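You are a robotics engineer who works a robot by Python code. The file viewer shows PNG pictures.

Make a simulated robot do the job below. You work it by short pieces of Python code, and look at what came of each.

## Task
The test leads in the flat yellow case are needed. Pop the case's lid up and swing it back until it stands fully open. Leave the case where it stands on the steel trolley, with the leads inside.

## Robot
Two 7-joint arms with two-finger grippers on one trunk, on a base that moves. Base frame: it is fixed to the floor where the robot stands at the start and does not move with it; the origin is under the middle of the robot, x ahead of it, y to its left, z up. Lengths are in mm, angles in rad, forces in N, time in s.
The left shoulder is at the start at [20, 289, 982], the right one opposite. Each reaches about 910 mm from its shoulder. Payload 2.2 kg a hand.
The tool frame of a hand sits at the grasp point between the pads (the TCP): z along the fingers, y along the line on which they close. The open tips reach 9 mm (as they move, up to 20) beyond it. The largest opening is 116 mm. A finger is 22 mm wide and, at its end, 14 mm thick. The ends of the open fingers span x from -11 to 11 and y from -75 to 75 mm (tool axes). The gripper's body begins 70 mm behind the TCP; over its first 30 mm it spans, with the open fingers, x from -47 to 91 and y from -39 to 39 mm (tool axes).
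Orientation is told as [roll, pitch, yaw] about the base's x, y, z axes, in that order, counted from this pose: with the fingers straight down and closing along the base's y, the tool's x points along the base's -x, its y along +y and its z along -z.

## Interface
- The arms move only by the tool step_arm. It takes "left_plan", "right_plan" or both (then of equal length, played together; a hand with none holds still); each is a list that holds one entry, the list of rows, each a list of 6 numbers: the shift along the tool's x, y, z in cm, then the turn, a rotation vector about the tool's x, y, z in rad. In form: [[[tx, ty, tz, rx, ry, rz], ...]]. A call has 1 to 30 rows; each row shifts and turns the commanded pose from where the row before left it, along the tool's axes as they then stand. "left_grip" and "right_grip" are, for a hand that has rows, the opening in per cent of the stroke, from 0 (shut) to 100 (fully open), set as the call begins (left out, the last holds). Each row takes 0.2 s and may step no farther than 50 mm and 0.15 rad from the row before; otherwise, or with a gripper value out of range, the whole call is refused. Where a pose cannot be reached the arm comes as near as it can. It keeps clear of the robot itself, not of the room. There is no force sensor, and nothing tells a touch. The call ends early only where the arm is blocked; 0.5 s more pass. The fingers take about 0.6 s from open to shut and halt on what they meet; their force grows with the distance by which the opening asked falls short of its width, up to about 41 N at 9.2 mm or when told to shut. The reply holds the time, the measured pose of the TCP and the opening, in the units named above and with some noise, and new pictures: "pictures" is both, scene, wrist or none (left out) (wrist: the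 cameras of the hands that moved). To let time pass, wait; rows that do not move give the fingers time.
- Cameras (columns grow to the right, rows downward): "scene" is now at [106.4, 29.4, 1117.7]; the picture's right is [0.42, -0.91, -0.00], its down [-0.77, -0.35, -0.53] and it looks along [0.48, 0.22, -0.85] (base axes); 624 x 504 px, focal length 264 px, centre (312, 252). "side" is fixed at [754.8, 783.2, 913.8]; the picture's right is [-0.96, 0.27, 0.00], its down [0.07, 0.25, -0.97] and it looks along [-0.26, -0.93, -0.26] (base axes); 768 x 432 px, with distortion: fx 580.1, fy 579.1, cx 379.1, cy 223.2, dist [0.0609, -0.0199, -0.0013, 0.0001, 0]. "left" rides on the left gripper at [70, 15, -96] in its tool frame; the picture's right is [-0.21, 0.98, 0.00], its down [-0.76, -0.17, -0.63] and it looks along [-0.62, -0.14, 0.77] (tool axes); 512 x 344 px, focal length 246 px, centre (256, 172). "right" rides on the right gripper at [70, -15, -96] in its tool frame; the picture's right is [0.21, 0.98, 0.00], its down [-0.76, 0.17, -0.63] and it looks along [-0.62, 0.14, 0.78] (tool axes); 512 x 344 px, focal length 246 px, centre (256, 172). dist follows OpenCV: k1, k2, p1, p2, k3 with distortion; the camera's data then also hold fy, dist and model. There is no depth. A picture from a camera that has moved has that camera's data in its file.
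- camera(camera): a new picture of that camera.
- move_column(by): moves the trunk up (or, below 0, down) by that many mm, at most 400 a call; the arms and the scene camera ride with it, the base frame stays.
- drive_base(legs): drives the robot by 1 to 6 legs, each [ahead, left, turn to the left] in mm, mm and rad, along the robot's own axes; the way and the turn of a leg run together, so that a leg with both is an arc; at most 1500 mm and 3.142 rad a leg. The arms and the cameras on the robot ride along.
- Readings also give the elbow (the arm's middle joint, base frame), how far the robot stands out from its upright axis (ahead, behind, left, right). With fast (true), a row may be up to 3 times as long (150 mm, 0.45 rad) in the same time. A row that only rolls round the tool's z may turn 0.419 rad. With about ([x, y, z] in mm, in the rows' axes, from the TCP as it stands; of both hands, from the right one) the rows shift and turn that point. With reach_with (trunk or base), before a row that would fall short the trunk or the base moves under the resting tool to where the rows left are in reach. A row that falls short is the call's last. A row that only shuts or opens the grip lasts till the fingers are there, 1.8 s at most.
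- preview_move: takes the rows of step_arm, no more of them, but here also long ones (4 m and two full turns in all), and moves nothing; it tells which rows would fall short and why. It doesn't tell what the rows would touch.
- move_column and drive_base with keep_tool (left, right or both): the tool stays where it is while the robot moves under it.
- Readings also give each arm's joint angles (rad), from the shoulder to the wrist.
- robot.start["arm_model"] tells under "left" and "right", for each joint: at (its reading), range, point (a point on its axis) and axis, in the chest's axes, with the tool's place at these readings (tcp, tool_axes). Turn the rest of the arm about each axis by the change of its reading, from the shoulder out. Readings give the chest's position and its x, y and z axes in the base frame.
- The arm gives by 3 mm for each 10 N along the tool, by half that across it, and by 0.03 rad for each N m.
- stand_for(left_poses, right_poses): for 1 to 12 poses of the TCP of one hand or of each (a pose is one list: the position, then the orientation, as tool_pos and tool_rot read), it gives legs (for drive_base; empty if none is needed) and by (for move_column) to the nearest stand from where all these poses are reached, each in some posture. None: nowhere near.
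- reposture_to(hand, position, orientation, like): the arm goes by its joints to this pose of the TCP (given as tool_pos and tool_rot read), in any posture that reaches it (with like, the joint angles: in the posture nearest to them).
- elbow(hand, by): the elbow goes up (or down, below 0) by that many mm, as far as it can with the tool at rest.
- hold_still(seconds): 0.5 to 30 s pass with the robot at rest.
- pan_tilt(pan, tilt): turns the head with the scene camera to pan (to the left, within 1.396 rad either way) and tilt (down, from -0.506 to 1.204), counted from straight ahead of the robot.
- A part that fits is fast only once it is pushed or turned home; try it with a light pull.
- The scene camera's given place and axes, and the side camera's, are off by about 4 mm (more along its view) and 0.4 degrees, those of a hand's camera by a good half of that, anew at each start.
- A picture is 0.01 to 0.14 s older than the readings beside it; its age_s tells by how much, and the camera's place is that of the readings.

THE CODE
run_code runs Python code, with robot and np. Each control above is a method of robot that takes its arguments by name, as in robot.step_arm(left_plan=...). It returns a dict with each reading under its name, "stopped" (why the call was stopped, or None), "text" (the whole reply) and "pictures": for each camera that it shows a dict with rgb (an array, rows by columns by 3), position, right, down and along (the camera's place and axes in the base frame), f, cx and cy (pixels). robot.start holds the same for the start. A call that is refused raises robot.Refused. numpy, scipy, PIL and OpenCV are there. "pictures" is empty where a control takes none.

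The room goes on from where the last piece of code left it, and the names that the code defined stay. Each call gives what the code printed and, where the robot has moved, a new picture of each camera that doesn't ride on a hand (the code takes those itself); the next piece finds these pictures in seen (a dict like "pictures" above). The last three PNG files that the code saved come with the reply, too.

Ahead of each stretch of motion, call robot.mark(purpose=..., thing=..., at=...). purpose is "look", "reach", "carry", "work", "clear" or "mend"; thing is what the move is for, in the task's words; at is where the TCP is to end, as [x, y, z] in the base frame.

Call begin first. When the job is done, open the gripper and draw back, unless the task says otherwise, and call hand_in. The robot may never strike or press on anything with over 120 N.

Request:
begin()

```text
The code runs in /workdir/runs/start0.
clock: 0.0
left_tool_pos: [490.5, 263.2, 915.0]
left_tool_rot: [0.0, 0.001, 0.0]
left_gripper_width: 114.4
left_joint angles: [2.717, -0.009, 0.063, 1.78, -0.023, -0.934, 0.073]
left_elbow: [199.2, 283.8, 1300.1]
right_tool_pos: [540.4, -80.3, 923.0]
right_tool_rot: [0.001, 0.0, 0.0]
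right_gripper_width: 114.7
right_joint angles: [2.093, 0.258, 1.213, 1.398, 2.101, 1.47, -2.121]
right_elbow: [339.4, -353.5, 1151.6]
trunk travel left (down, up): [-125.0, 365.0]
robot x, y, heading: [-1.3, -1.4, -0.002]
stands out: [594.0, 275.0, 347.0, 431.0]
chest position: [4.4, 0.5, 979.7]
chest axes: [[1.0, 0.0, -0.0044], [0.0, 1.0, -0.0004], [0.0044, 0.0004, 1.0]]
head pan, tilt: [0.431, 1.011]
at 0 s; pictures: scene, side
```

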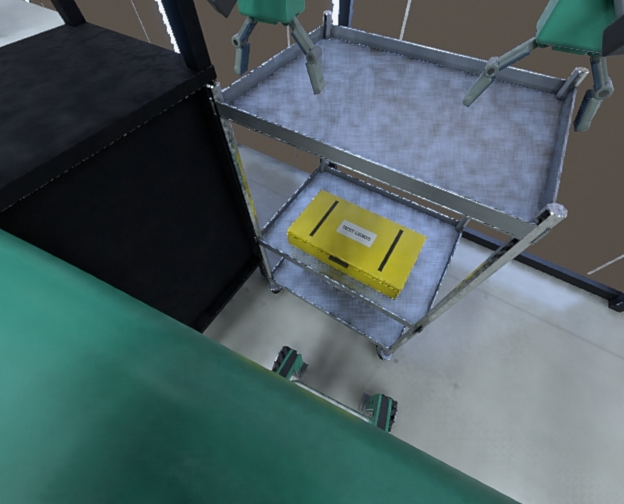

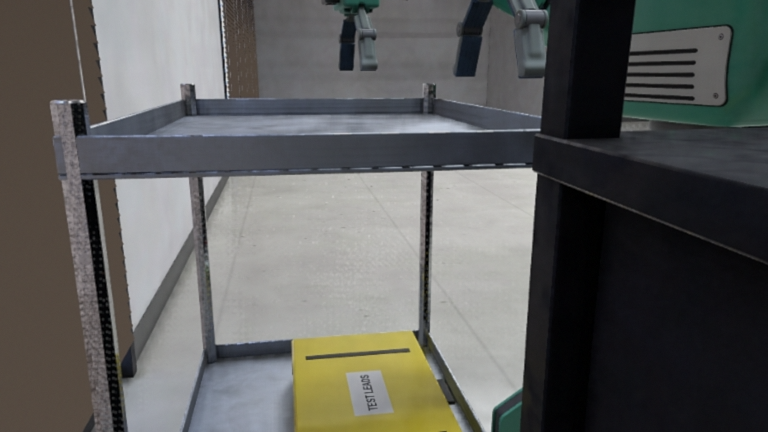

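```python
import json
from PIL import Image
s=robot.start
print(s.keys())
for k,v in s.items():
    if k not in('pictures','text'): print(k,v)
for k,p in s['pictures'].items():
    print(k,{a:b for a,b in p.items() if a!='rgb'})
im=Image.fromarray(s['pictures']['scene']['rgb'])
im.crop((240,140,480,380)).resize((1200,1200),Image.LANCZOS).save('a.png')
im=Image.fromarray(s['pictures']['side']['rgb'])
im.crop((170,270,550,432)).resize((1520,648),Image.LANCZOS).save('b.png')
```

```text
dict_keys(['stopped', 'text', 'clock', 'left_tool_pos', 'left_tool_rot', 'left_gripper_width', 'left_joint angles', 'left_elbow', 'right_tool_pos', 'right_tool_rot', 'right_gripper_width', 'right_joint angles', 'right_elbow', 'trunk travel left (down, up)', 'robot x, y, heading', 'stands out', 'chest position', 'chest axes', 'head pan, tilt', 'pictures', 'arm_model'])
stopped None
clock 0.0
left_tool_pos [490.5, 263.2, 915.0]
left_tool_rot [0.0, 0.001, 0.0]
left_gripper_width 114.4
left_joint angles [2.717, -0.009, 0.063, 1.78, -0.023, -0.934, 0.073]
left_elbow [199.2, 283.8, 1300.1]
right_tool_pos [540.4, -80.3, 923.0]
right_tool_rot [0.001, 0.0, 0.0]
right_gripper_width 114.7
right_joint angles [2.093, 0.258, 1.213, 1.398, 2.101, 1.47, -2.121]
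right_elbow [339.4, -353.5, 1151.6]
trunk travel left (down, up) [-125.0, 365.0]
robot x, y, heading [-1.3, -1.4, -0.002]
stands out [594.0, 275.0, 347.0, 431.0]
chest position [4.4, 0.5, 979.7]
chest axes [[1.0, 0.0, -0.0044], [0.0, 1.0, -0.0004], [0.0044, 0.0004, 1.0]]
head pan, tilt [0.431, 1.011]
arm_model {'left': {'at': [2.718, -0.0089, 0.06266, 1.78058, -0.02234, -0.93462, 0.074], 'range': [[-1.15192, 2.96706], [-0.40143, 2.56563], [-2.56563, 2.56563], [0.03491, 2.51327], [-2.86234, 2.86234], [-2.00713, 2.00713], [-3.00197, 3.00197]], 'point': [[15.7, 215.3, 1.2], [15.7, 288.2, 1.2], [60.2, 287.2, 100.9], [192.4, 282.9, 321.0], [297.5, 275.9, 283.0], [481.8, 262.3, 148.7], [482.2, 262.4, 93.7]], 'axis': [[0.0, -1.0, -0.0004], [-0.9134, -0.0002, 0.4071], [-0.4071, 0.0092, -0.9134], [0.0608, 0.998, -0.017], [-0.8067, 0.0592, 0.588], [-0.0739, -0.9973, -0.001], [-0.0076, -0.0004, 1.0]], 'slides': [False, False, False, False, False, False, False], 'tcp': [483.4, 262.4, -58.9], 'tool_axes': [[-1.0, 0.0, -0.0076], [0.0, 1.0, 0.0004], [0.0076, 0.0004, -1.0]]}, 'right': {'at': [2.09195, 0.25796, 1.21248, 1.39836, 2.1012, 1.46887, -2.1204], 'range': [[-1.15192, 2.96706], [-0.40143, 2.56563], [-2.56563, 2.56563], [0.03491, 2.51327], [-2.86234, 2.86234], [-2.00713, 2.00713], [-3.00197, 3.00197]], 'point': [[15.7, -216.0, 1.0], [15.7, -288.9, 1.0], [107.1, -316.8, 54.0], [332.1, -353.5, 171.8], [411.8, -275.0, 177.3], [530.7, -81.2, 155.0], [531.1, -81.2, 100.0]], 'axis': [[0.0, -1.0, -0.0004], [0.5017, 0.0003, -0.865], [0.8364, -0.2552, 0.485], [-0.3925, 0.3389, 0.8551], [0.5204, 0.8484, -0.0974], [-0.8527, 0.5223, -0.0067], [0.008, 0.0003, -1.0]], 'slides': [False, False, False, False, False, False, False], 'tcp': [532.4, -81.1, -52.6], 'tool_axes': [[-1.0, -0.0001, -0.008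], [-0.0001, 1.0, 0.0003], [0.008, 0.0003, -1.0]]}}
scene {'position': array([ 106.4,   29.4, 1117.7]), 'right': array([ 0.4173, -0.9088, -0.0015]), 'down': array([-0.7726, -0.3539, -0.5272]), 'along': array([ 0.4786,  0.2211, -0.8497]), 'f': 264.5, 'cx': 312.0, 'cy': 252.0, 'age_s': 0.029}
right {'position': array([ 471.5,  -94.6, 1019.2]), 'right': array([-2.142e-01,  9.768e-01, -9.000e-04]), 'down': array([0.7574, 0.1667, 0.6312]), 'along': array([ 0.6167,  0.1346, -0.7756]), 'f': 245.6, 'cx': 256.0, 'cy': 172.0, 'age_s': 0.027}
left {'position': array([ 423.6,  279. , 1011. ]), 'right': array([0.2143, 0.9768, 0.0018]), 'down': array([ 0.7572, -0.1672,  0.6314]), 'along': array([ 0.617 , -0.134 , -0.7754]), 'f': 245.6, 'cx': 256.0, 'cy': 172.0, 'age_s': 0.049}
side {'position': array([754.8, 783.2, 913.8]), 'right': array([-0.962 ,  0.2731,  0.    ]), 'down': array([ 0.0697,  0.2454, -0.9669]), 'along': array([-0.264 , -0.9302, -0.2551]), 'f': 580.1, 'cx': 379.1, 'cy': 223.2, 'fy': 579.1, 'dist': array([ 0.0609, -0.0199, -0.0013,  0.0001,  0.    ]), 'model': 'radial', 'age_s': 0.045}
at 0 s; pictures: a.png, b.png
```

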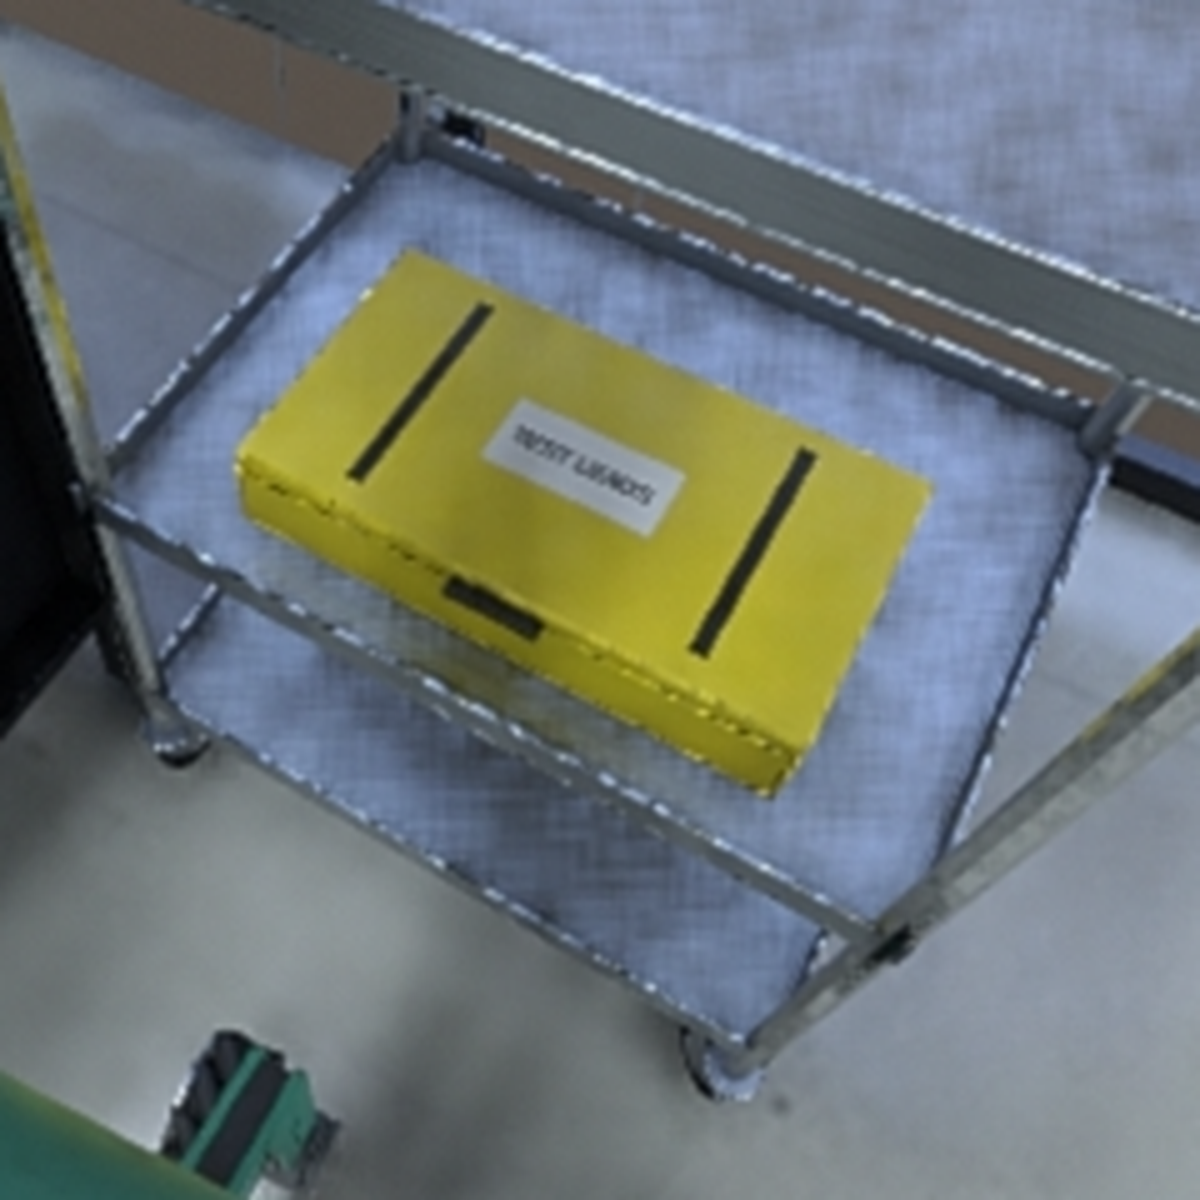

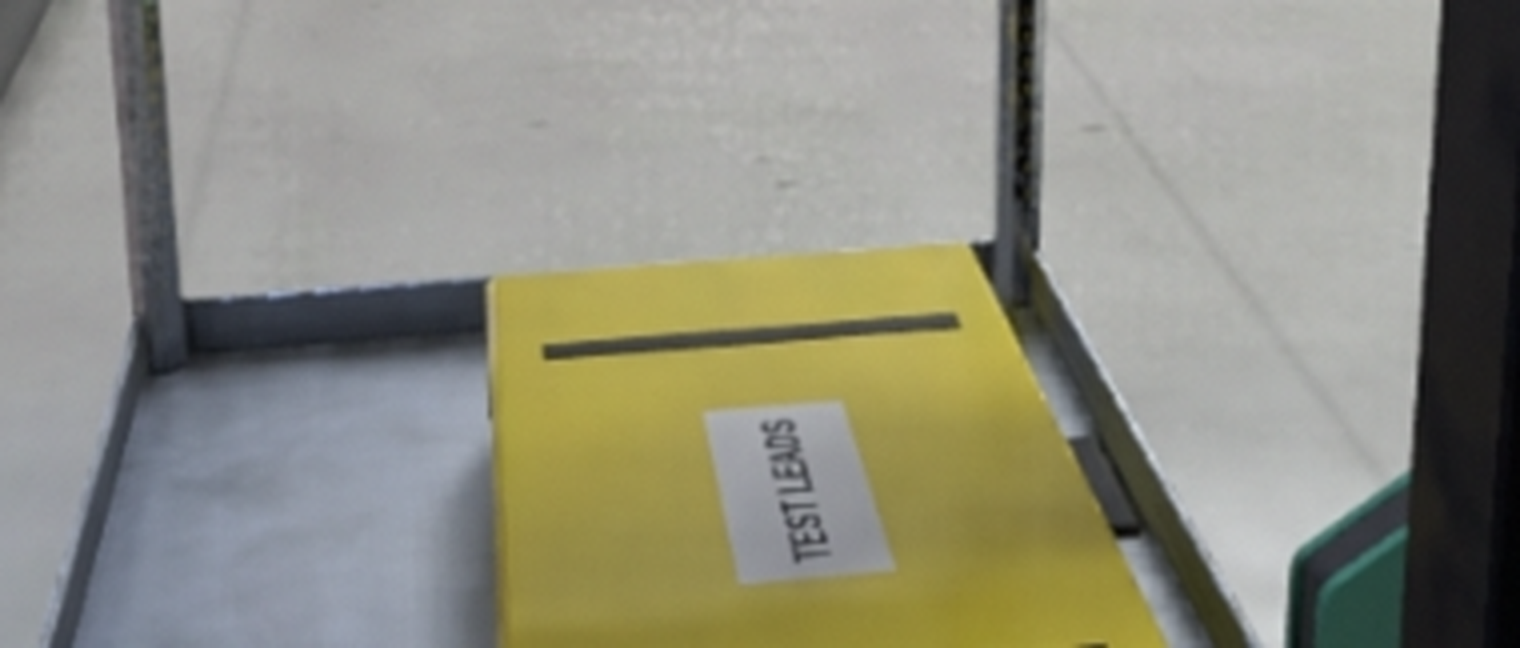

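```python
import cv2
from scipy.spatial.transform import Rotation as Rot
np.set_printoptions(precision=1,suppress=True)
def ray(p,uv):
    u,v=uv
    if 'dist' in p:
        K=np.array([[p['f'],0,p['cx']],[0,p['fy'],p['cy']],[0,0,1]])
        x,y=cv2.undistortPoints(np.array([[[u,v]]],float),K,np.array(p['dist']))[0,0]
    else:
        x,y=(u-p['cx'])/p['f'],(v-p['cy'])/p['f']
    d=x*np.array(p['right'])+y*np.array(p['down'])+np.array(p['along'])
    return np.array(p['position'],float),d/np.linalg.norm(d)
def tri(obs):
    A=np.zeros((3,3));b=np.zeros(3);rs=[ray(p,uv) for p,uv in obs]
    for o,d in rs:
        M=np.eye(3)-np.outer(d,d);A+=M;b+=M@o
    X=np.linalg.solve(A,b)
    return X,[round(float(np.linalg.norm(np.cross(X-o,d))),1) for o,d in rs]
def onz(p,uv,z):
    o,d=ray(p,uv);return o+d*(z-o[2])/d[2]
def proj(p,X):
    X=np.atleast_2d(X)-np.array(p['position'])
    c=np.c_[X@np.array(p['right']),X@np.array(p['down']),X@np.array(p['along'])]
    if 'dist' in p:
        K=np.array([[p['f'],0,p['cx']],[0,p['fy'],p['cy']],[0,0,1]])
        return cv2.projectPoints(c,np.zeros(3),np.zeros(3),K,np.array(p['dist']))[0][:,0]
    return np.c_[p['cx']+p['f']*c[:,0]/c[:,2],p['cy']+p['f']*c[:,1]/c[:,2]]
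S0=s['pictures']['scene'];D0=s['pictures']['side']
A=lambda x,y:(240+x/5-.5,140+y/5-.5)
B=lambda x,y:(170+x/4-.5,270+y/4-.5)
for n,a,b in [('lid BR',(933,487),(492,277)),('lid FR',(806,745),(970,243)),('stripe R back',(807,451),(543,353)),('stripe R front',(698,655),(959,320)),
 ('label BR',(685,472),(704,411)),('label FR',(649,537),(842,401)),('label BL',(523,397),(739,583)),('label FL',(481,458),(895,570)),
 ('tab R front',(535,637),(1092,436)),('tab L front',(443,592),(1141,526)),('post BR mid',(1090,452),(165,372)),('stripe L front',(356,479),(1106,647))]:
    print(n,*tri([(S0,A(*a)),(D0,B(*b))]))
for n,a,b in [('post FR top',(557,209),(430,84)),('post BR top',(582,71),(188,84)),('post BL top',(327,13),(68,101))]:
    print(n,*tri([(S0,a),(D0,b)]))
Image.fromarray(np.hstack([s['pictures']['left']['rgb'],s['pictures']['right']['rgb']])).resize((1536,516)).save('a.png')
Image.fromarray(S0['rgb']).resize((1872,1512),Image.LANCZOS).save('b.png')
Image.fromarray(D0['rgb']).resize((1920,1080),Image.LANCZOS).save('c.png')
```

```text
lid BR [650.9 -88.4 487.6] [3.9, 3.9]
lid FR [456.  -61.7 491. ] [2.0, 2.0]
stripe R back [642.2 -14.3 490.6] [2.9, 2.9]
stripe R front [483.    4.1 491.7] [2.2, 2.2]
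label BR [594.5  46.8 492.8] [1.7, 1.7]
label FR [544.   51.6 491.4] [2.1, 2.1]
label BL [607.2 152.6 492.3] [1.3, 1.3]
label FL [556.6 158.4 490.8] [2.5, 2.5]
tab R front [461.   87.7 484.5] [2.3, 2.3]
tab L front [466.5 144.6 483.6] [2.0, 2.0]
post BR mid [ 783.8 -189.4  414. ] [2.5, 2.5]
stripe L front [509.5 217.8 494.2] [1.9, 1.9]
post FR top [ 404.8 -140.1  889.5] [1.9, 1.9]
post BR top [ 784.  -189.9  888.6] [2.6, 2.6]
post BL top [846.1 330.7 889.7] [2.0, 2.0]
at 0 s; pictures: a.png, b.png, c.png
```

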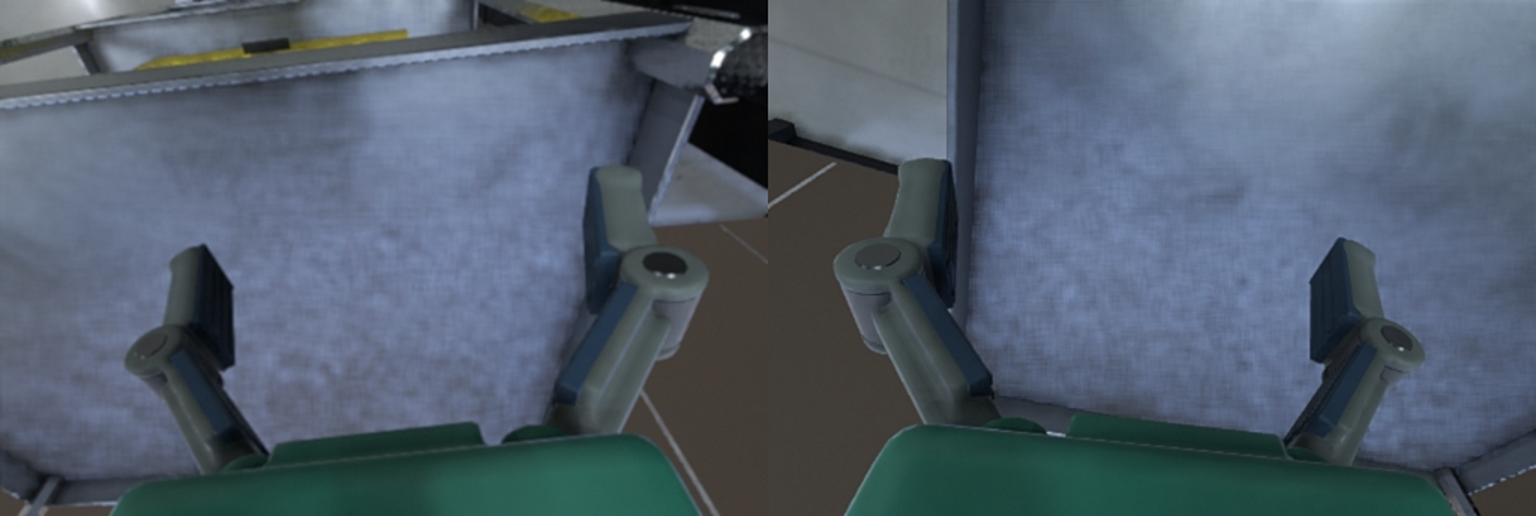

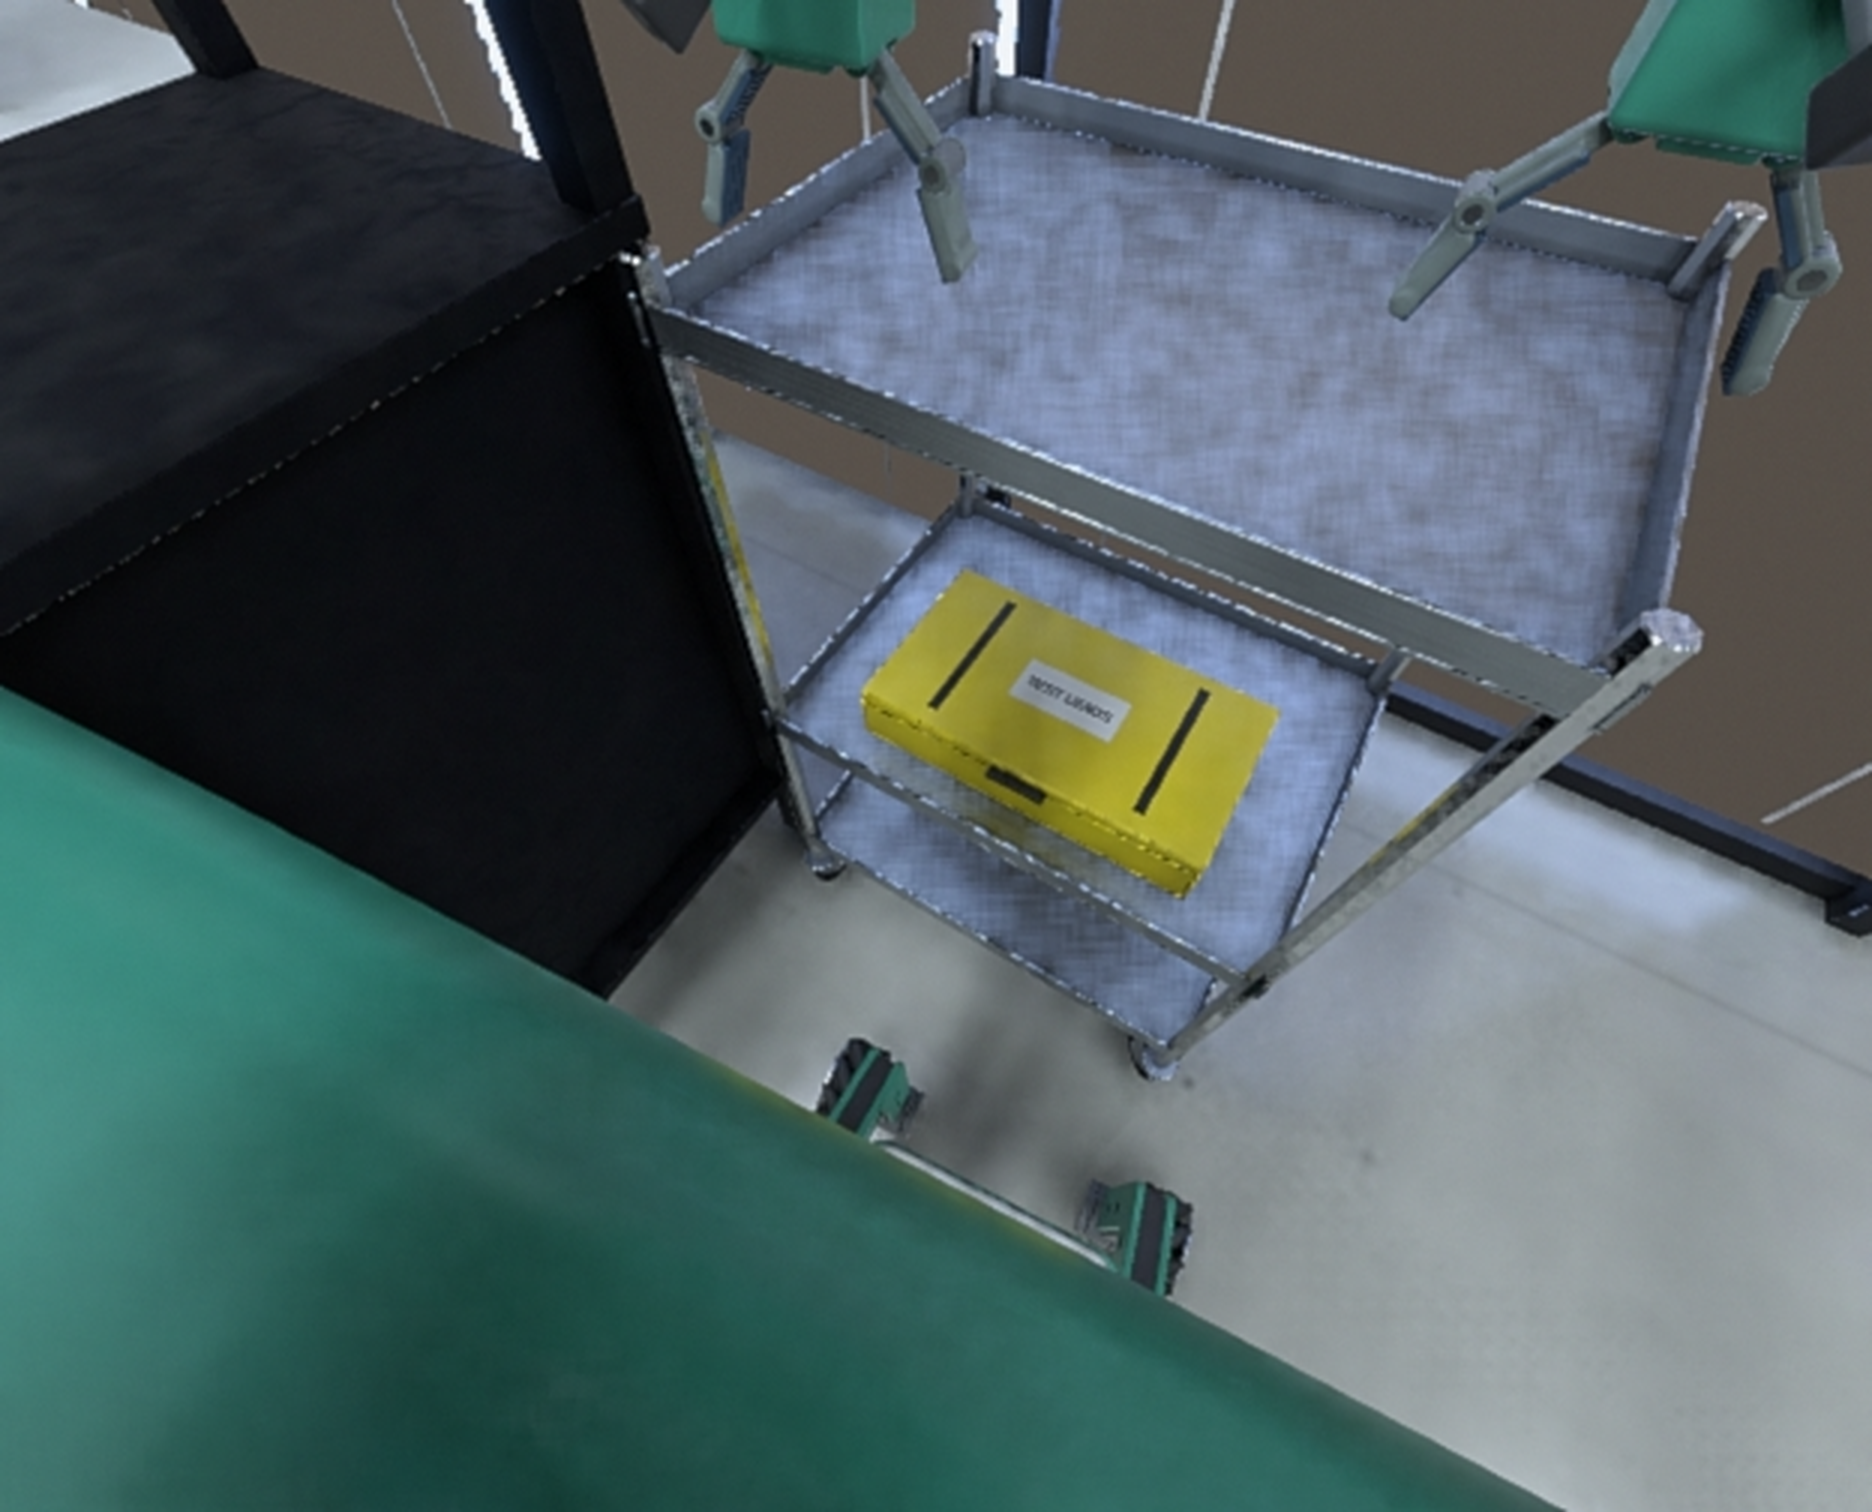

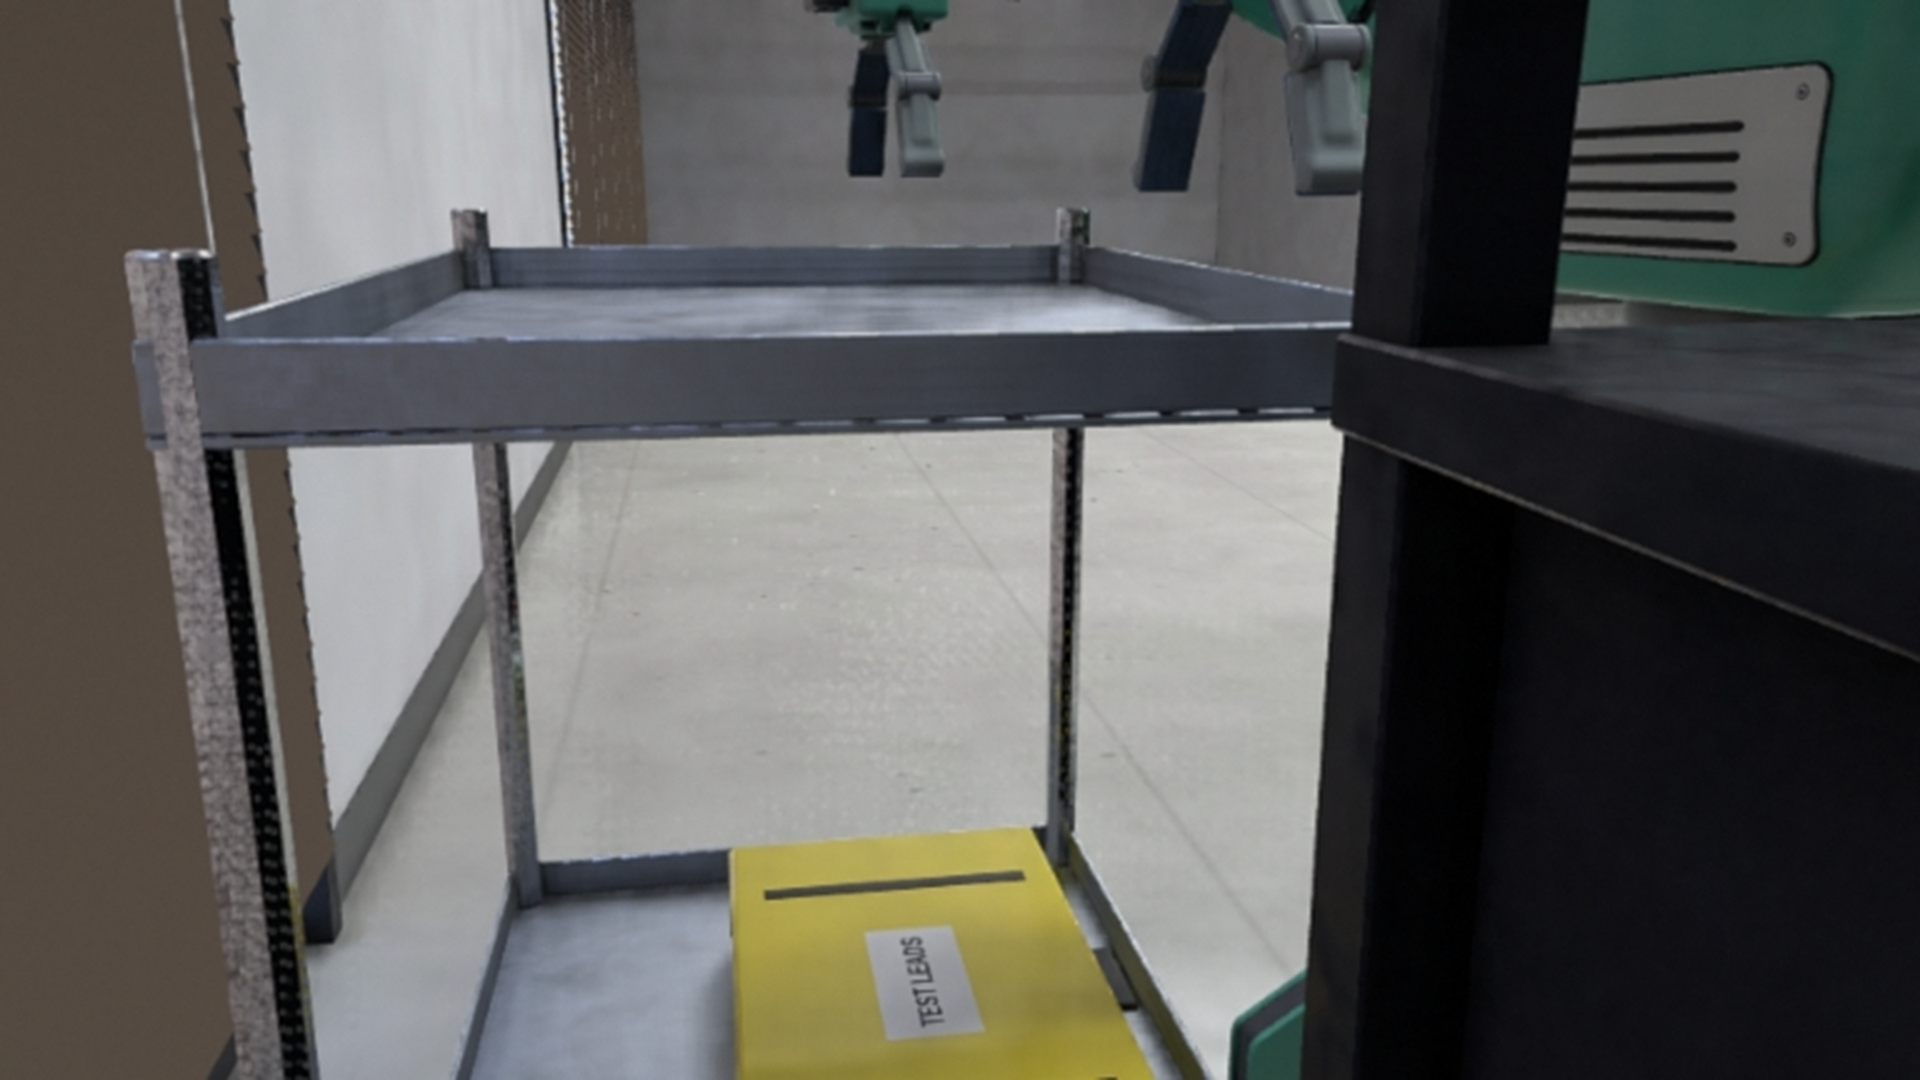

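```python
Bb=lambda x,y:(x/3-.5,y/3-.5)
Cc=lambda x,y:(x/2.5-.5,y/2.5-.5)
print('cab corner top',*tri([(S0,Bb(640,197)),(D0,Cc(1338,337))]))
print('cab corner bot',*tri([(S0,Bb(650,235)),(D0,Cc(1332,426))]))
for z in (850,860,870):
    print(z,'cab top edge',onz(S0,Bb(0,575),z),onz(S0,Bb(640,197),z),onz(S0,Bb(250,70),z))
print('cab floor',onz(S0,Bb(608,996),0),onz(S0,Bb(780,790),0))
print('post FL top',onz(S0,Bb(638,258),889))
print('top rim FR', *tri([(S0,Bb(1610,675)),(D0,Cc(1090,247))]))
print('top rim BR', *tri([(S0,Bb(1695,240)),(D0,Cc(490,248))]))
print('mid rim FR', *tri([(S0,A(880,925)),(D0,B(1032,250))]))
print('mid rim BR', *tri([(S0,A(1095,410)),(D0,B(185,302))]))
for n,a in [('FL',(238,455)),('FR',(806,745)),('BR',(933,487)),('BL',(408,250))]:
    print(n,onz(S0,A(*a),491))
for z in(410,415,420,425): print(z,onz(S0,A(773,797),z),onz(S0,A(243,520),z))
for z in(440,445,450): print('rim',z,onz(S0,A(880,925),z),onz(S0,A(100,495),z))
print('wheels',onz(S0,Bb(860,1040),100),onz(S0,Bb(1150,1185),100))
L0=s['pictures']['left']
print('tab L',*tri([(S0,A(443,590)),(D0,B(1141,526)),(L0,(289/1.5-.5,38/1.5-.5))]))
print('tab R',*tri([(S0,A(535,635)),(D0,B(1092,436)),(L0,(243/1.5-.5,43/1.5-.5))]))
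acc={}
for c in('scene','side','left'):
    ims=[robot.camera(camera=c)['pictures'][c]['rgb'].astype(float) for i in range(4)]
    acc[c]=np.mean(ims,0).astype(np.uint8)
Image.fromarray(acc['scene']).crop((300,235,380,285)).resize((1280,800),Image.BICUBIC).save('a.png')
Image.fromarray(acc['side']).crop((410,350,490,432)).resize((960,984),Image.BICUBIC).save('b.png')
Image.fromarray(acc['left']).crop((80,0,290,70)).resize((1680,560),Image.BICUBIC).save('c.png')
```

```text
cab corner top [554.1 446.9 872.7] [1.1, 1.1]
cab corner bot [554.3 447.7 849.7] [1.1, 1.1]
850 cab top edge [166.5 536.4 850. ] [593.7 485.2 850. ] [644.  928.4 850. ]
860 cab top edge [164.3 517.4 860. ] [575.5 468.2 860. ] [623.9 894.8 860. ]
870 cab top edge [162.1 498.5 870. ] [557.3 451.2 870. ] [603.8 861.2 870. ]
cab floor [187.5 575.3   0. ] [573.7 526.    0. ]
post FL top [463.4 377.3 889. ]
top rim FR [ 396.9 -133.6  866.8] [1.9, 1.9]
top rim BR [ 775.7 -172.1  870.7] [1.0, 1.0]
mid rim FR [ 400.  -129.1  448.4] [4.5, 4.5]
mid rim BR [ 774.7 -172.6  456.6] [0.3, 0.3]
FL [496.5 290.  491. ]
FR [454.  -60.6 491. ]
BR [643.3 -85.8 491. ]
BL [690.2 265.7 491. ]
410 [459.7 -63.4 410. ] [502.2 296.8 410. ]
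415 [457.2 -62.7 415. ] [499.5 294.9 415. ]
420 [454.7 -62.1 420. ] [496.7 293.  420. ]
425 [452.2 -61.4 425. ] [493.9 291.1 425. ]
rim 440 [ 399.4 -128.3  440. ] [465.  375.1 440. ]
rim 445 [ 397.3 -127.2  445. ] [462.3 372.5 445. ]
rim 450 [ 395.1 -126.   450. ] [459.7 370.  450. ]
wheels [266.1 209.8 100. ] [ 262.6 -161.7  100. ]
tab L [469.4 146.5 484.1] [3.3, 1.9, 3.5]
tab R [463.1  89.1 484.9] [3.0, 1.8, 2.4]
at 0 s; pictures: a.png, b.png, c.png
```

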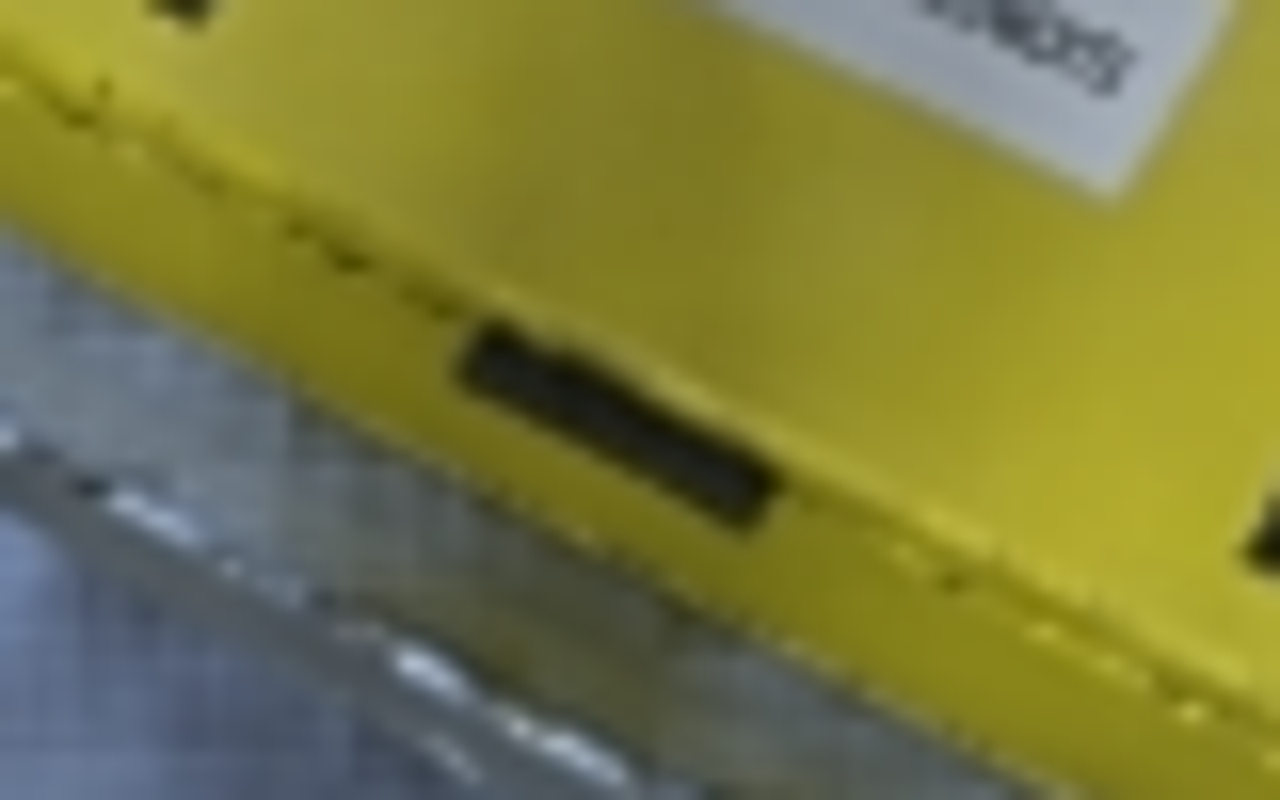

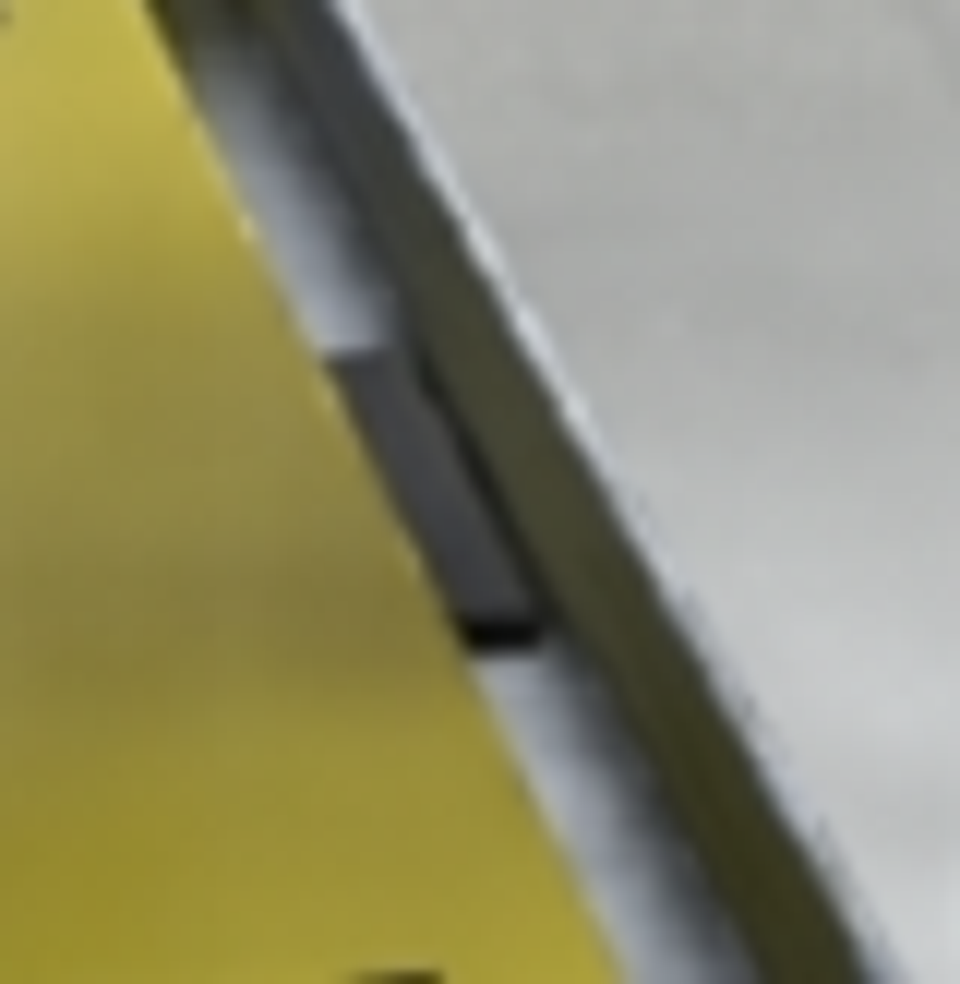

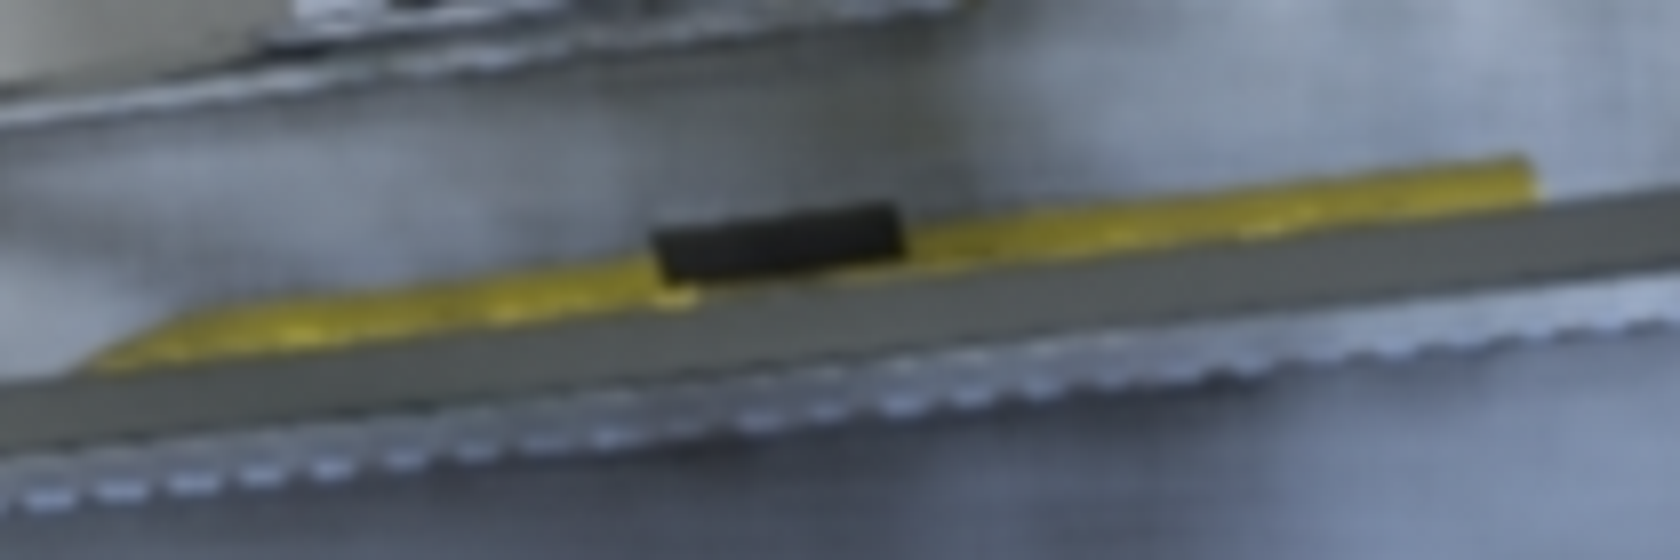

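```python
from scipy.optimize import least_squares
AM=s['arm_model']
CH=np.array(s['chest position']);CA=np.array(s['chest axes']).T
def fk(h,q,ch=CH,ca=CA):
    m=AM[h];R=np.eye(3);t=np.zeros(3);pts=[]
    for i in range(7):
        p=np.array(m['point'][i]);a=np.array(m['axis'][i]);a=a/np.linalg.norm(a)
        pts.append(R@p+t)
        Ri=Rot.from_rotvec(a*(q[i]-m['at'][i])).as_matrix()
        t=R@(p-Ri@p)+t;R=R@Ri
    tcp=R@np.array(m['tcp'])+t;T=R@np.array(m['tool_axes']).T
    return ca@tcp+ch,ca@T,np.array(pts)@ca.T+ch
R0=np.diag([-1.,1,-1])
def rpy2R(r): return Rot.from_euler('xyz',r).as_matrix()@R0
def R2rpy(R): return Rot.from_matrix(R@R0.T).as_euler('xyz')
for h in('left','right'):
    p,T,P=fk(h,s[h+'_joint angles']);print(p,R2rpy(T),P)
    p,T,P=fk(h,np.zeros(7));print('zero',p,T,P)
yaw=np.radians(-7.0)
U=np.array([np.cos(yaw),np.sin(yaw),0]);V=np.array([-np.sin(yaw),np.cos(yaw),0]);Z=np.array([0,0,1.])
def toolR(pitch,roll,dyaw=0):
    # fingers along U pitched down by pitch(deg); roll 0: camera on top; +90: camera to the right
    a=yaw+np.radians(dyaw);u=np.array([np.cos(a),np.sin(a),0]);ph=np.radians(pitch)
    z=u*np.cos(ph)-Z*np.sin(ph);x=u*np.sin(ph)+Z*np.cos(ph);y=np.cross(z,x)
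    return np.c_[x,y,z]@Rot.from_rotvec([0,0,np.radians(roll)]).as_matrix()
def ik(h,p,R,q0,ch=CH,w=0.0):
    rg=np.array(AM[h]['range'])
    q0=np.clip(q0,rg[:,0]+.021,rg[:,1]-.021)
    def f(q):
        a,T,P=fk(h,q,ch)
        return np.r_[(a-p)/100,Rot.from_matrix(T@R.T).as_rotvec()*2,(q-q0)*1e-3]
    r=least_squares(f,q0,bounds=(rg[:,0]+.02,rg[:,1]-.02),max_nfev=60)
    return r.x,np.linalg.norm(r.fun[:6])
rng=np.random.default_rng(0)
def sols(h,p,R,ch=CH,n=25):
    rg=np.array(AM[h]['range']);out=[]
    for i in range(n):
        q,e=ik(h,p,R,rng.uniform(rg[:,0],rg[:,1]),ch)
        if e<5e-3: out.append(q)
    return out
np.set_printoptions(precision=2,suppress=True,linewidth=160)
for h in('right','left'):
  for nm,p,R in[('tab',np.array([462,117,466]),toolR(15,0)),('end',np.array([715,85,640]),toolR(15,0))]:
    print(h,nm)
    for q in sorted(sols(h,p,R),key=lambda q:q[2]):
        print(q,fk(h,q)[2][3].round(),fk(h,q)[2][5].round())
```

```text
[487.8 262.8 918.3] [ 0. -0. -0.] [[  20.1  215.8  980.7]
 [  20.1  288.7  980.7]
 [  65.1  287.7 1080.2]
 [ 198.5  283.5 1299.6]
 [ 303.4  276.4 1261.1]
 [ 487.1  262.7 1125.9]
 [ 487.3  262.8 1070.9]]
zero [ 20.1 288.7  73.1] [[-1. -0.  0.]
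 [-0.  1. -0.]
 [-0. -0. -1.]] [[ 20.1 215.8 980.7]
 [ 20.1 288.7 980.8]
 [ 20.  288.7 871.6]
 [-11.2 288.7 616.7]
 [ 20.  288.8 509.2]
 [ 20.1 288.7 280.7]
 [ 20.  288.8 225.7]]
[536.6 -80.7 925.6] [-0. -0.  0.] [[  20.1 -215.5  980.7]
 [  20.1 -288.4  980.7]
 [ 111.7 -316.3 1033.5]
 [ 337.1 -352.9 1150.5]
 [ 416.8 -274.4 1155.8]
 [ 535.6  -80.7 1133.2]
 [ 535.9  -80.7 1078.2]]
zero [  20.3 -288.2   73.1] [[-1. -0. -0.]
 [-0.  1.  0.]
 [ 0.  0. -1.]] [[  20.1 -215.5  980.7]
 [  20.1 -288.4  980.7]
 [  20.1 -288.4  871.4]
 [ -11.1 -288.4  616.7]
 [  20.2 -288.3  509.2]
 [  20.2 -288.3  280.7]
 [  20.3 -288.3  225.7]]
right tab
[ 0.57 -0.34  1.39  0.74 -0.65  1.41  2.03] [ 194. -137.  697.] [263. 142. 520.]
[ 0.55 -0.34  1.41  0.74 -0.67  1.4   2.02] [ 191. -138.  695.] [263. 142. 520.]
[ 0.55 -0.34  1.43  0.74 -0.69  1.39  2.01] [ 190. -138.  694.] [263. 142. 520.]
[ 0.54 -0.34  1.45  0.74  2.43 -1.39 -1.13] [ 188. -138.  693.] [263. 141. 520.]
[ 0.54 -0.34  1.46  0.74  2.42 -1.39 -1.14] [ 187. -138.  693.] [263. 141. 520.]
[ 0.45 -0.34  1.66  0.74 -0.93  1.32  1.94] [ 166. -139.  681.] [263. 142. 520.]
[ 0.44 -0.34  1.66  0.74  2.2  -1.32 -1.2 ] [ 166. -139.  681.] [263. 141. 520.]
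[ 0.37 -0.35  1.83  0.74  2.02 -1.25 -1.24] [ 147. -135.  674.] [263. 141. 520.]
[ 0.3  -0.37  2.    0.74 -1.3   1.18  1.87] [ 129. -129.  670.] [263. 142. 520.]
[ 0.3  -0.37  2.    0.74 -1.3   1.18  1.87] [ 128. -129.  670.] [263. 142. 520.]
[ 0.28 -0.38  2.04  0.74  1.8  -1.16 -1.28] [ 124. -127.  670.] [263. 141. 520.]
right end
left tab
[ 1.08  0.18  0.66  1.56 -0.38  1.56  2.46] [327. 337. 788.] [263. 141. 520.]
[ 1.04  0.23  0.73  1.56 -0.44  1.54  2.41] [318. 351. 778.] [263. 141. 520.]
[ 0.95  0.31  0.88  1.56  2.59 -1.48 -0.85] [296. 378. 758.] [263. 141. 520.]
[ 0.93  0.33  0.92  1.56  2.57 -1.46 -0.87] [291. 382. 754.] [263. 141. 520.]
[ 0.9   0.35  0.96  1.56  2.54 -1.44 -0.9 ] [284. 389. 748.] [263. 141. 520.]
[ 0.84  0.38  1.06  1.56  2.48 -1.4  -0.96] [269. 400. 737.] [263. 141. 520.]
[ 0.67  0.45  1.31  1.56  2.34 -1.28 -1.1 ] [226. 419. 708.] [263. 141. 520.]
[ 0.67  0.45  1.31  1.56 -0.8   1.28  2.04] [225. 419. 708.] [263. 141. 520.]
[ 0.66  0.45  1.31  1.56  2.34 -1.28 -1.1 ] [224. 419. 707.] [263. 141. 520.]
[ 0.53  0.47  1.51  1.56 -0.9   1.18  1.95] [189. 425. 687.] [263. 141. 520.]
[ 0.51  0.47  1.53  1.56 -0.91  1.16  1.93] [185. 425. 684.] [263. 141. 520.]
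[ 0.48  0.47  1.58  1.56  2.21 -1.14 -1.23] [176. 425. 680.] [263. 141. 520.]
[ 0.48  0.47  1.58  1.56  2.21 -1.13 -1.23] [175. 425. 680.] [263. 141. 520.]
[ 0.47  0.47  1.59  1.56  2.21 -1.13 -1.23] [175. 425. 679.] [263. 141. 520.]
[ 0.29  0.44  1.85  1.56  2.1  -0.98 -1.34] [126. 418. 656.] [263. 141. 520.]
[-0.14  0.14  2.55  1.56 -1.35  0.47  1.5 ] [ -4. 323. 618.] [263. 141. 520.]
left end
[ 1.38  0.21  0.99  1.27 -0.14  0.96  2.17] [372. 339. 895.] [516. 109. 694.]
[ 1.33  0.24  1.08  1.27 -0.17  0.95  2.11] [367. 347. 882.] [516. 109. 694.]
[ 1.22  0.28  1.28  1.27 -0.25  0.93  1.95] [353. 361. 848.] [516. 109. 694.]
[ 1.13  0.3   1.43  1.27 -0.3   0.9   1.83] [341. 367. 824.] [516. 109. 694.]
[ 1.13  0.3   1.44  1.27  2.84 -0.9  -1.31] [340. 367. 823.] [516. 109. 694.]
[ 1.    0.3   1.64  1.27  2.78 -0.86 -1.47] [322. 368. 791.] [516. 109. 694.]
[ 0.73  0.22  2.12  1.27  2.66 -0.73 -1.85] [273. 341. 722.] [516. 109. 694.]
[ 0.59  0.1   2.4   1.27 -0.52  0.64  1.02] [241. 305. 690.] [516. 109. 694.]
at 0 s; pictures: none, as the robot has not moved
```

```python
def uvz(u,v,z): return U*u+V*v+Z*z
def touvz(p): p=np.asarray(p);return np.stack([p@U,p@V,p[...,2]],-1)
for n,p in dict(tab=[464,117,481],FR=[455,-61,491],FL=[497,290,491],BR=[646,-87,491],BL=[690,266,491],rimFR=[397,-133,867],rimm=[395,-126,450],rimmL=[460,370,450],postFR=[405,-140,889],postFL=[463,377,889],postBR=[784,-190,889],cab=[554,447,872],cab2=[162,498,870]).items(): print(n,touvz(np.array(p,float)))
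boxes={'top':([406,-105,828],[812,445,870]),'mid':([406,-105,410],[812,445,422]),'rim':([406,-105,410],[412,445,452]),
 'pFR':([406,-103,0],[432,-77,890]),'pFL':([402,418,0],[430,446,890]),'cab':([-100,510,0],[500,1000,873]),'cabpost':([440,510,0],[500,570,1800]),'case':([459,-5,420],[655,350,480])}
def dbox(P,b):
    lo,hi=np.array(b[0]),np.array(b[1]);return np.linalg.norm(np.maximum(0,np.maximum(lo-P,P-hi)),axis=1).min()
def seg(a,b,n=12): return a+np.linspace(0,1,n)[:,None]*(b-a)
def clear(h,q,ch,ca):
    p,T,P=fk(h,q,ch,ca)
    parts={'upper':(seg(P[1],P[3]),62),'fore':(np.vstack([seg(P[3],P[4],4),seg(P[4],P[5])]),55),'hand':(seg(P[5],p-T[:,2]*110),52)}
    return min((dbox(touvz(S),b)-r,pn,bn) for pn,(S,r) in parts.items() for bn,b in boxes.items())
def stand(dx,dy,th,dz):
    Rz=Rot.from_rotvec([0,0,th]).as_matrix();return Rz@CH+np.array([dx,dy,dz]),Rz@CA
def ik2(h,p,R,q0,ch,ca,q3=None):
    rg=np.array(AM[h]['range']);q0=np.clip(q0,rg[:,0]+.021,rg[:,1]-.021)
    def f(q):
        a,T,P=fk(h,q,ch,ca)
        return np.r_[(a-p)/100,Rot.from_matrix(T@R.T).as_rotvec()*2,(q-q0)*1e-3,0 if q3 is None else (q[2]-q3)*.1]
    r=least_squares(f,q0,bounds=(rg[:,0]+.02,rg[:,1]-.02),max_nfev=60)
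    return r.x,np.linalg.norm(r.fun[:6])
keys=[('tab',uvz(437,173,470),20),('45',uvz(505,173,600),12),('70',uvz(580,173,640),6),('95',uvz(655,173,645),3),('115',uvz(715,173,630),3)]
for st in[(-100,-130,yaw,0),(-100,-130,yaw,-110),(-140,-130,yaw,-110)]:
    ch,ca=stand(*st);print(st)
    for q3 in(0.1,0.8,1.5):
        q=np.array([1.2,.2,q3,1.4,-.3,1.2,-q3*.7]);out=[]
        for n,p,pt in keys:
            q,e=ik2('left',p,toolR(pt,180),q,ch,ca,q3);c=clear('left',q,ch,ca)
            out.append(f"{n}: e{e:.2f} q4 {q[3]:.2f} {c[0]:.0f} {c[1]}/{c[2]}")
        print('  ',q3,' | '.join(out))
def rows_from(p0,Ra,poses):
    rows=[];p=np.array(p0,float);R=Ra
    for pn,Rn in poses:
        rows.append([float(x) for x in np.r_[R.T@(pn-p)/10,Rot.from_matrix(R.T@Rn).as_rotvec()]]);p,R=pn,Rn
    return rows
r=robot.preview_move(left_plan=[rows_from(s['left_tool_pos'],rpy2R(s['left_tool_rot']),[(np.array([380,200,900.]),toolR(85,180)),(np.array([380,140,600.]),toolR(40,180)),(uvz(437,173,470),toolR(20,180))])])
print(r['text'])
print(robot.stand_for(left_poses=[[float(x) for x in np.r_[p,R2rpy(toolR(pt,180))]] for n,p,pt in keys])['text'])
```

```text
tab [446.28 172.68 481.  ]
FR [459.04  -5.09 491.  ]
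FL [457.95 348.41 491.  ]
BR [651.79  -7.62 491.  ]
BL [652.44 348.11 491.  ]
rimFR [410.25 -83.63 867.  ]
rimm [407.41 -76.92 450.  ]
rimmL [411.48 423.3  450.  ]
postFR [419.04 -89.6  889.  ]
postFL [413.6  430.62 889.  ]
postBR [801.31 -93.04 889.  ]
cab [495.39 511.18 872.  ]
cab2 [100.1  514.03 870.  ]
(-100, -130, np.float64(-0.12217304763960307), 0)
   0.1 tab: e0.00 q4 1.59 39 hand/rim | 45: e0.00 q4 1.75 32 fore/top | 70: e0.00 q4 1.56 -0 fore/top | 95: e0.00 q4 1.24 -31 fore/top | 115: e0.00 q4 0.84 -33 fore/top
   0.8 tab: e0.00 q4 1.59 39 hand/rim | 45: e0.00 q4 1.75 79 upper/cab | 70: e0.00 q4 1.56 42 fore/top | 95: e0.00 q4 1.24 4 fore/top | 115: e0.00 q4 0.84 -3 fore/top
   1.5 tab: e0.00 q4 1.59 39 hand/rim | 45: e0.00 q4 1.75 40 upper/cab | 70: e0.00 q4 1.56 64 upper/cab | 95: e0.00 q4 1.24 63 fore/top | 115: e0.00 q4 0.84 49 fore/top
(-100, -130, np.float64(-0.12217304763960307), -110)
   0.1 tab: e0.00 q4 1.93 39 hand/rim | 45: e0.00 q4 2.00 45 fore/top | 70: e0.00 q4 1.80 10 fore/top | 95: e0.00 q4 1.50 -25 fore/top | 115: e0.00 q4 1.18 -37 fore/top
   0.8 tab: e0.00 q4 1.93 39 hand/rim | 45: e0.00 q4 2.00 41 upper/cab | 70: e0.00 q4 1.80 58 fore/top | 95: e0.00 q4 1.50 19 fore/top | 115: e0.00 q4 1.18 5 fore/top
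   1.5 tab: e0.00 q4 1.93 18 upper/cab | 45: e0.00 q4 2.00 10 upper/cab | 70: e0.00 q4 1.80 33 upper/cab | 95: e0.00 q4 1.50 72 upper/cab | 115: e0.00 q4 1.18 74 fore/top
(-140, -130, np.float64(-0.12217304763960307), -110)
   0.1 tab: e0.00 q4 1.83 39 hand/rim | 45: e0.00 q4 1.87 67 fore/top | 70: e0.00 q4 1.65 27 fore/top | 95: e0.00 q4 1.32 -5 fore/top | 115: e0.00 q4 0.94 -6 fore/top
   0.8 tab: e0.00 q4 1.83 39 hand/rim | 45: e0.00 q4 1.87 60 upper/cab | 70: e0.00 q4 1.65 68 fore/top | 95: e0.00 q4 1.32 33 fore/top | 115: e0.00 q4 0.93 26 fore/top
   1.5 tab: e0.00 q4 1.83 32 upper/cab | 45: e0.00 q4 1.87 27 upper/cab | 70: e0.00 q4 1.65 54 upper/cab | 95: e0.00 q4 1.32 86 fore/top | 115: e0.00 q4 0.93 79 fore/top
left hand would fall short: row 3 (row 3: joint 5, 7 at its end (1 is at the shoulder); short by 95.0 mm and 0.227 rad; another posture of the arm reaches the last pose; with reach_with the robot looks for a place from which the rows are in reach)
legs: [[75.0, -75.0, 0.0]]
by: 0.0
at 0 s; pictures: scene, side
```

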